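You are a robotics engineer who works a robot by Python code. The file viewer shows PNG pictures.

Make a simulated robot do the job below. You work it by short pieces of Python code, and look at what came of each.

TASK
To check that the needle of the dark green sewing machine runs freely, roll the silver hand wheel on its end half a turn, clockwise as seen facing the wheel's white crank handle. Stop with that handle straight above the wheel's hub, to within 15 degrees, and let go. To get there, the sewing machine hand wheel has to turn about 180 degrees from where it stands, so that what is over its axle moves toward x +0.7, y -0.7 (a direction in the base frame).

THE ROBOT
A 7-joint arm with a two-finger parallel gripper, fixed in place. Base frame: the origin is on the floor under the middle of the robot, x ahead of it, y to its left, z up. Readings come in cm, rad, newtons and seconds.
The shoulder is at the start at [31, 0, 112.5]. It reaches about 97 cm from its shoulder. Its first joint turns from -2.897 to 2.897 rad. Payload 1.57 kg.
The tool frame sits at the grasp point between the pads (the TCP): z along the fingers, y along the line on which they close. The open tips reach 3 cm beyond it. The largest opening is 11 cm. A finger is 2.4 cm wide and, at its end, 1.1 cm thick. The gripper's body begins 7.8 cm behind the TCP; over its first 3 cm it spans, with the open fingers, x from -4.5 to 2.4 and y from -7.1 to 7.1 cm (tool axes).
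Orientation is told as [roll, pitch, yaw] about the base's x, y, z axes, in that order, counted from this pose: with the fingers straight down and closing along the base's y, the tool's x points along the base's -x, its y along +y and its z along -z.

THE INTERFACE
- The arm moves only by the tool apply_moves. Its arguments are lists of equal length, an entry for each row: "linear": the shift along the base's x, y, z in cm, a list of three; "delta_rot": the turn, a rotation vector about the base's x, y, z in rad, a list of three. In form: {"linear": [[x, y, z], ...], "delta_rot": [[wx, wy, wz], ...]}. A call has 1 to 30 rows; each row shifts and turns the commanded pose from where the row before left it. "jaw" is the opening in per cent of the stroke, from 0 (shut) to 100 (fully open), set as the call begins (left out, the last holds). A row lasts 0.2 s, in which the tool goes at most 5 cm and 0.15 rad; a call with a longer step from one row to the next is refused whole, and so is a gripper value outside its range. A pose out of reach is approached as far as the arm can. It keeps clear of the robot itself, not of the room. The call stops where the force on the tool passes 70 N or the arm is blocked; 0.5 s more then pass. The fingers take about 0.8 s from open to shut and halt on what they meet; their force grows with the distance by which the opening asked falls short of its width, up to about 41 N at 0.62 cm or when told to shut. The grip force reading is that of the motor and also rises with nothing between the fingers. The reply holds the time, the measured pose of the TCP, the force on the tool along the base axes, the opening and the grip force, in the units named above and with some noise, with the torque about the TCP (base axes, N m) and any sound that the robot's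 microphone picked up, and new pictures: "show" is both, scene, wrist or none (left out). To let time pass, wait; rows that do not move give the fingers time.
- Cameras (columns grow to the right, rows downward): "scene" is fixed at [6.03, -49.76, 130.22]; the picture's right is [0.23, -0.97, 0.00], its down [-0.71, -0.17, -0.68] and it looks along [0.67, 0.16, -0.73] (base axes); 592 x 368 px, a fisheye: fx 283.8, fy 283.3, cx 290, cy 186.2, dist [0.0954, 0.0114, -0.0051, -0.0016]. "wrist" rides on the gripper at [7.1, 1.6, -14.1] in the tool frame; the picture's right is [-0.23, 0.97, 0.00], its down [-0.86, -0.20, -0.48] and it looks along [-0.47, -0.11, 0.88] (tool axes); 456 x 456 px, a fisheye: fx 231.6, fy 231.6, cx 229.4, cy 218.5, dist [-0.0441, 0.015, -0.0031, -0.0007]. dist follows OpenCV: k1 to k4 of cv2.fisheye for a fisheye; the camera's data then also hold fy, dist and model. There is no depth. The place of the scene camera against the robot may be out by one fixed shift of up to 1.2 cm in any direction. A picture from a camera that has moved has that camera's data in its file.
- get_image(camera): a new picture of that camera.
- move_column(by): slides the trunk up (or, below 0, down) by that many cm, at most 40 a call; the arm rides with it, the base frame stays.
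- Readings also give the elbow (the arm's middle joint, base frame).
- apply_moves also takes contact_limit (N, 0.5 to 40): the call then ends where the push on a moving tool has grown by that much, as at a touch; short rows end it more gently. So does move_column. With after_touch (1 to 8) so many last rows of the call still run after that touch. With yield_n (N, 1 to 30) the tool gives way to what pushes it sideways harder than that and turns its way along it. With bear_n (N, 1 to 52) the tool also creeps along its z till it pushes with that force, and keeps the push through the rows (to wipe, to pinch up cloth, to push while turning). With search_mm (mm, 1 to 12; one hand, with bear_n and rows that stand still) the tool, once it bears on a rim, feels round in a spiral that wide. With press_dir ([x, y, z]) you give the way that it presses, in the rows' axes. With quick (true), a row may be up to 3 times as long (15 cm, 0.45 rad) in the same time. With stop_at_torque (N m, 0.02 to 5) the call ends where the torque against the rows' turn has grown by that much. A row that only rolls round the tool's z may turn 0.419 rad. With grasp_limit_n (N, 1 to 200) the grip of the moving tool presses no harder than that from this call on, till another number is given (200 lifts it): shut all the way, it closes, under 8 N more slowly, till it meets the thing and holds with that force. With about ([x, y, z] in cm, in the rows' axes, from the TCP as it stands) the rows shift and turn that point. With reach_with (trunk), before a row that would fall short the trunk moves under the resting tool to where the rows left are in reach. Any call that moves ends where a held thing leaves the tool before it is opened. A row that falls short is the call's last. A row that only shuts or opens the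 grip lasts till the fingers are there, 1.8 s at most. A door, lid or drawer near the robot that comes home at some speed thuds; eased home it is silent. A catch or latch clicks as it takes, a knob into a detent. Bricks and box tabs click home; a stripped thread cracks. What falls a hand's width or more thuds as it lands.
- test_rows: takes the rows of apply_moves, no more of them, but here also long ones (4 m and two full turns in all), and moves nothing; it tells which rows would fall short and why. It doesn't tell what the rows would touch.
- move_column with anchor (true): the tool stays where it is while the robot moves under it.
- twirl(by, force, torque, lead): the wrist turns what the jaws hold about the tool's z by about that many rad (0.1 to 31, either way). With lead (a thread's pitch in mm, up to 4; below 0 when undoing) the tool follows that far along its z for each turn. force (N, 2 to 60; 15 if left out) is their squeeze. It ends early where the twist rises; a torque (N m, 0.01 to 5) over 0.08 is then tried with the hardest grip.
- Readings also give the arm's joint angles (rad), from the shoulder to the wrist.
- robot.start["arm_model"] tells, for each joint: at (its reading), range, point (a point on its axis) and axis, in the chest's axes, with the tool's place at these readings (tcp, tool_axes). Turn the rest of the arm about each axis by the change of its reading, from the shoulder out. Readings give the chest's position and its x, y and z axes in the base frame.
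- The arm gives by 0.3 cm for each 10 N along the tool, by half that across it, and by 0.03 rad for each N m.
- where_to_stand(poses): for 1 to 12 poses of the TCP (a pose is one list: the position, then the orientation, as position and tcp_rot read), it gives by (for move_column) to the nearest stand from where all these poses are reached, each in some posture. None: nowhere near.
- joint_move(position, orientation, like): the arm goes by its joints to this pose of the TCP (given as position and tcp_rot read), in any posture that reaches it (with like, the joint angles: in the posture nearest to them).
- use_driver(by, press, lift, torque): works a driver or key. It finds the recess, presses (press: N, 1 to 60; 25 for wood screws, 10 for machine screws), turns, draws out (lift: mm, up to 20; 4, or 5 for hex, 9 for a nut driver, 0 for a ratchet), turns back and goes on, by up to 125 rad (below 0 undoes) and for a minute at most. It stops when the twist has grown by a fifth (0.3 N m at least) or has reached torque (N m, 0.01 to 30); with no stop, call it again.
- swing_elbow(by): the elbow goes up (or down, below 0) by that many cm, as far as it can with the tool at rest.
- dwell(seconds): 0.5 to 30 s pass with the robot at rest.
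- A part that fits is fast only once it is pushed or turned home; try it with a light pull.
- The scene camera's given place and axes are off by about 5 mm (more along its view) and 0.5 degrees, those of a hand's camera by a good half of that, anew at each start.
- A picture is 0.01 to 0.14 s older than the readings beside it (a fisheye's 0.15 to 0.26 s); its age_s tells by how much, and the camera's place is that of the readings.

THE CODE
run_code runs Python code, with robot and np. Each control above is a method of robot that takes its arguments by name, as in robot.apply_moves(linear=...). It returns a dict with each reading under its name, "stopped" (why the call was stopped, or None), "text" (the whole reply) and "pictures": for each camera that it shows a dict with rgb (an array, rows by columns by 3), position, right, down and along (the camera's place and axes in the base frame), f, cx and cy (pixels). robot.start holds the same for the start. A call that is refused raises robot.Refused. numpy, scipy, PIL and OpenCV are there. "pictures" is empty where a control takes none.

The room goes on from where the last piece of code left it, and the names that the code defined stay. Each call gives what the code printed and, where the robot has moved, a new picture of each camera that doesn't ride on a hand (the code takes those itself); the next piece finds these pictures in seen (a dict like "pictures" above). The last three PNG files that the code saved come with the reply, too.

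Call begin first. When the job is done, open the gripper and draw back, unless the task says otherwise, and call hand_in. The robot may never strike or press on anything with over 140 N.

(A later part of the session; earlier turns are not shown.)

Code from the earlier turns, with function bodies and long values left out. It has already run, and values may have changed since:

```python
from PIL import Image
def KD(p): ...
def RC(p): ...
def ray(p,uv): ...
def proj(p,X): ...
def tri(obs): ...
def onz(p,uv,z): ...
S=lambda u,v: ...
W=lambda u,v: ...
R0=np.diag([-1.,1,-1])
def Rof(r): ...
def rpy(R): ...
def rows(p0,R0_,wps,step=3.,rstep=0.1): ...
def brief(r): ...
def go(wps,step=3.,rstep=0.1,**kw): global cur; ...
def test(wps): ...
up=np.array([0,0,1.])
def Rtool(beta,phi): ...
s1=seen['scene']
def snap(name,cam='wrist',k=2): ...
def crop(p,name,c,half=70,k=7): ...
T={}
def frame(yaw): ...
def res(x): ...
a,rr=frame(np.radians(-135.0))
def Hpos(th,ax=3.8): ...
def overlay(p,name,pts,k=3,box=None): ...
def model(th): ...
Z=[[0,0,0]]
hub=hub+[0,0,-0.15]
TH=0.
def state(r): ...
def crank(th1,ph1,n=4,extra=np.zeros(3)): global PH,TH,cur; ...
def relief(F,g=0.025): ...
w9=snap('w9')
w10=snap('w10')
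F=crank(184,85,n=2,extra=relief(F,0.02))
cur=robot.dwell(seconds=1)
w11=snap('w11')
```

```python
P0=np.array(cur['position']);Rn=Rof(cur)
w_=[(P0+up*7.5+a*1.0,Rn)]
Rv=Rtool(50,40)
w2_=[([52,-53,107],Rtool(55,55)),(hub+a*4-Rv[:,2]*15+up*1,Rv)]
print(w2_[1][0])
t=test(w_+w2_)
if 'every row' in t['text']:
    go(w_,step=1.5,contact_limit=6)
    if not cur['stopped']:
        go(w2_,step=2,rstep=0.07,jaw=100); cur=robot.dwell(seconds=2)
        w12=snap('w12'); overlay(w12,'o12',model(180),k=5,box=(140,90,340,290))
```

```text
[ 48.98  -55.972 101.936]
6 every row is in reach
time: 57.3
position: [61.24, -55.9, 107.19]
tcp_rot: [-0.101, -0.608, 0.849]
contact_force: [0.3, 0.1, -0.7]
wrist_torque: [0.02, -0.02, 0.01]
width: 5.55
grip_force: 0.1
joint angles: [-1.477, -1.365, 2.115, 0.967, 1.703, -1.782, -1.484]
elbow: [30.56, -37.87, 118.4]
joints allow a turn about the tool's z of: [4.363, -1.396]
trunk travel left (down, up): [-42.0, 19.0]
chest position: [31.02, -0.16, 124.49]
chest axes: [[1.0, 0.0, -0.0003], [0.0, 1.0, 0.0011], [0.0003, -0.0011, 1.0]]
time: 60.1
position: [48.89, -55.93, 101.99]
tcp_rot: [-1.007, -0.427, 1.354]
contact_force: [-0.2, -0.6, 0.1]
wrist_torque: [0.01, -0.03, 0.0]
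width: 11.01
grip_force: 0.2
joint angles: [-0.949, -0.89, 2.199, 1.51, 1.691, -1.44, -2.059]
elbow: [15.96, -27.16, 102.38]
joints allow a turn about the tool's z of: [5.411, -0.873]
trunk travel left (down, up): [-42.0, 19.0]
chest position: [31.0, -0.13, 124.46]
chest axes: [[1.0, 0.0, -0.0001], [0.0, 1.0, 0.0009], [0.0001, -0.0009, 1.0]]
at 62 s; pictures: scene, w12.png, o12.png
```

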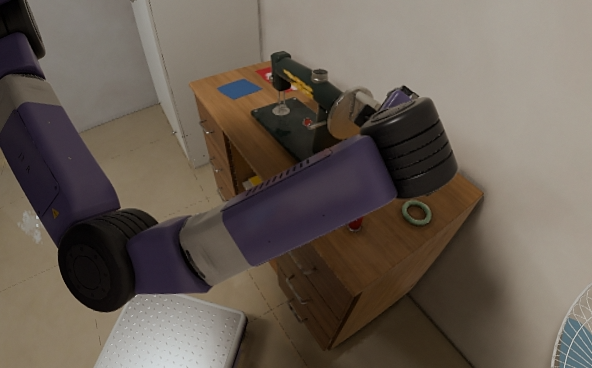

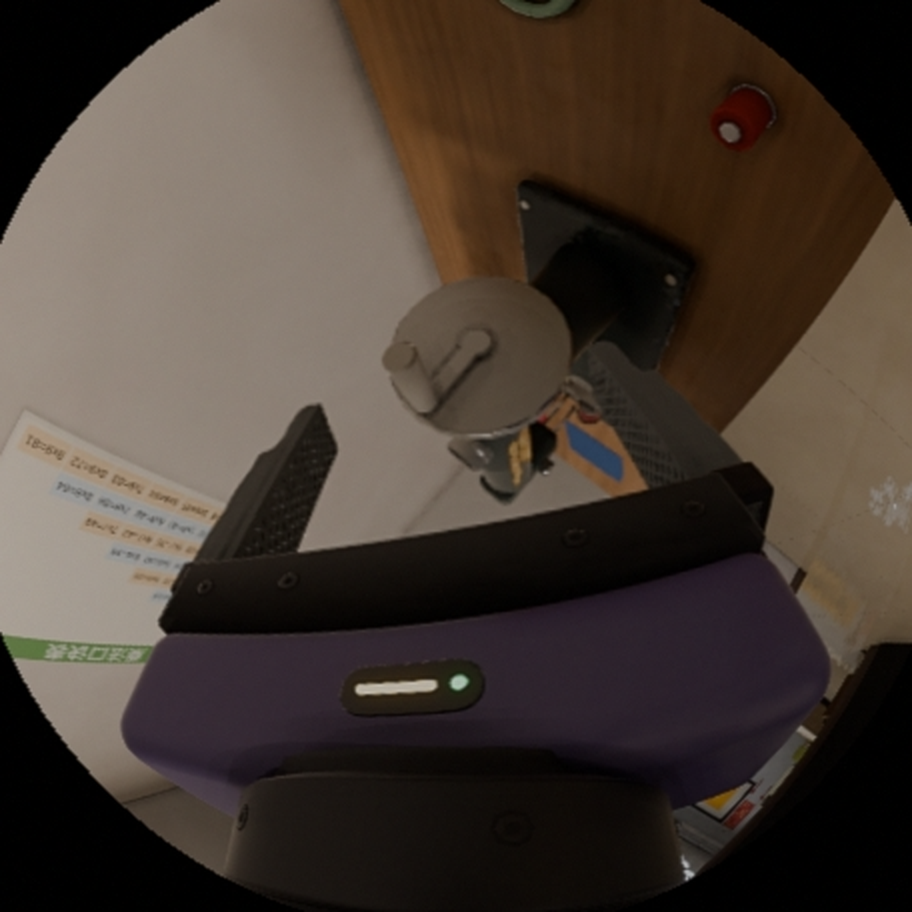

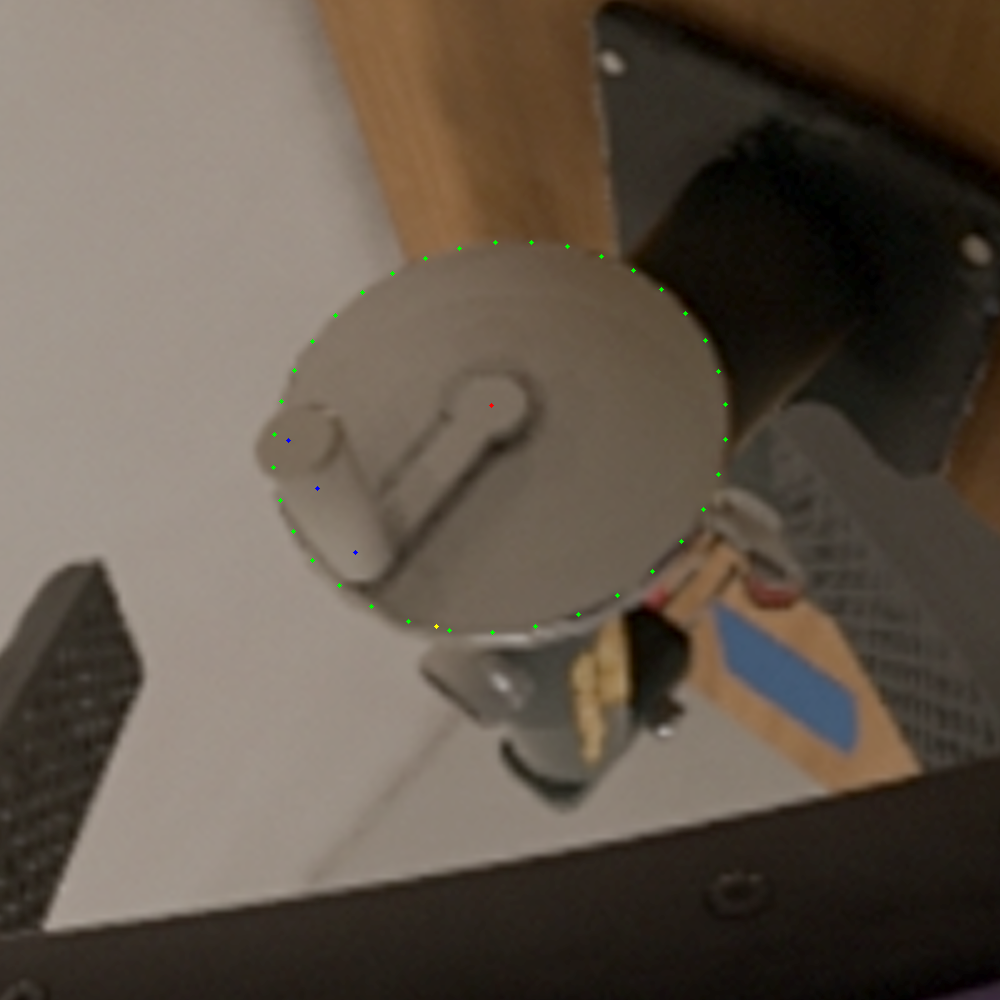

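```python
O=lambda u,v:(140+(u+.5)/5-.5,90+(v+.5)/5-.5)
def onax(p,uv,ax):
    o,d=ray(p,uv); return o+d*((hub+ax*a-o)@a)/(d@a)
h=onax(w12,O(491,406),0);tp=onax(w12,O(296,442),6.2);d=tp-h
print('angle from straight up',np.degrees(np.arctan2(d@rr,d[2])),'radius',np.hypot(d@rr,d[2]))
for k,uv in [('screwF',O(977,249)),('screwB',O(611,62)),('spool',W(729,131))]:
    print(k,onz(w12,W(0,0) if 0 else uv,T[k][2])-T[k])
w_=[([47,-46,110],Rtool(75,60)),([50,-32,111],R0)]
t=test(w_)
if 'every row' in t['text']:
    go(w_,step=2.5); cur=robot.dwell(seconds=3)
    s2=robot.get_image(camera='scene')['pictures']['scene']
    Image.fromarray(np.hstack([s1['rgb'][40:250,230:450],s2['rgb'][40:250,230:450]])).resize((1540,735),Image.BICUBIC).save('cmp.png')
```

```text
angle from straight up 1.7789492640504165 radius 5.756636278830232
screwF [-0.129 -0.09   0.   ]
screwB [-0.319 -0.045  0.   ]
spool [-0.03   0.032  0.   ]
8 every row is in reach
time: 66.0
position: [50.17, -32.04, 110.95]
tcp_rot: [0.003, 0.0, 0.001]
contact_force: [-0.2, 0.2, 0.4]
wrist_torque: [0.0, 0.0, 0.02]
width: 11.01
grip_force: 0.0
joint angles: [-1.176, -1.443, 2.005, 2.224, 1.742, -1.991, 0.265]
elbow: [19.56, -36.53, 120.98]
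joints allow a turn about the tool's z of: [2.618, -3.142]
trunk travel left (down, up): [-42.0, 19.0]
chest position: [30.97, -0.2, 124.16]
chest axes: [[1.0, 0.0, -0.0003], [0.0, 1.0, 0.0007], [0.0003, -0.0007, 1.0]]
at 69 s; pictures: scene, cmp.png
```

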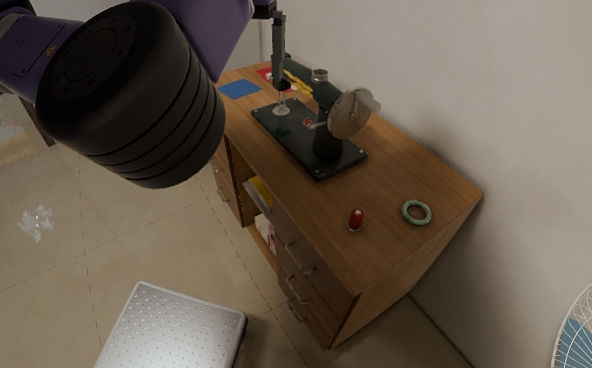

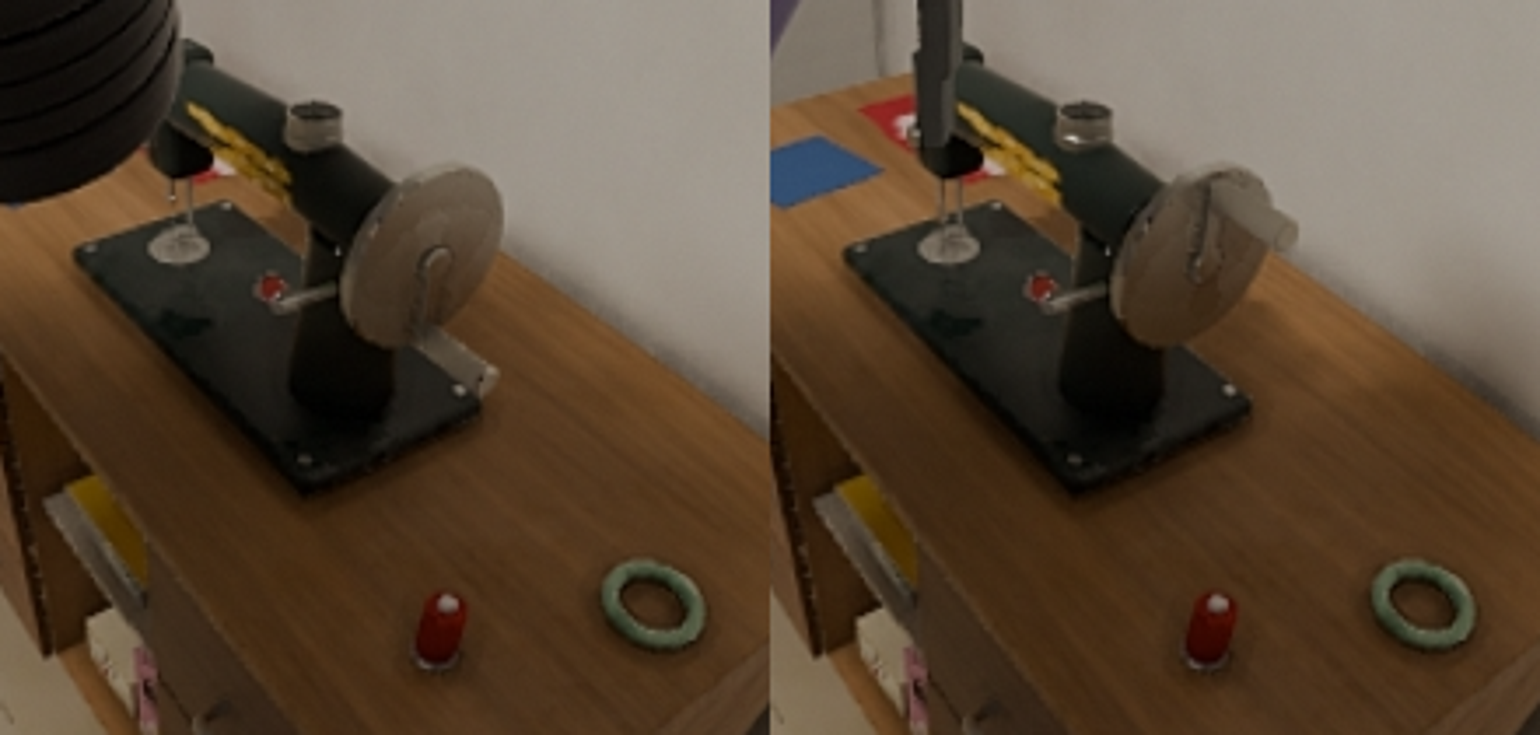

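Request:
hand_in()

```text
Handed in.
```

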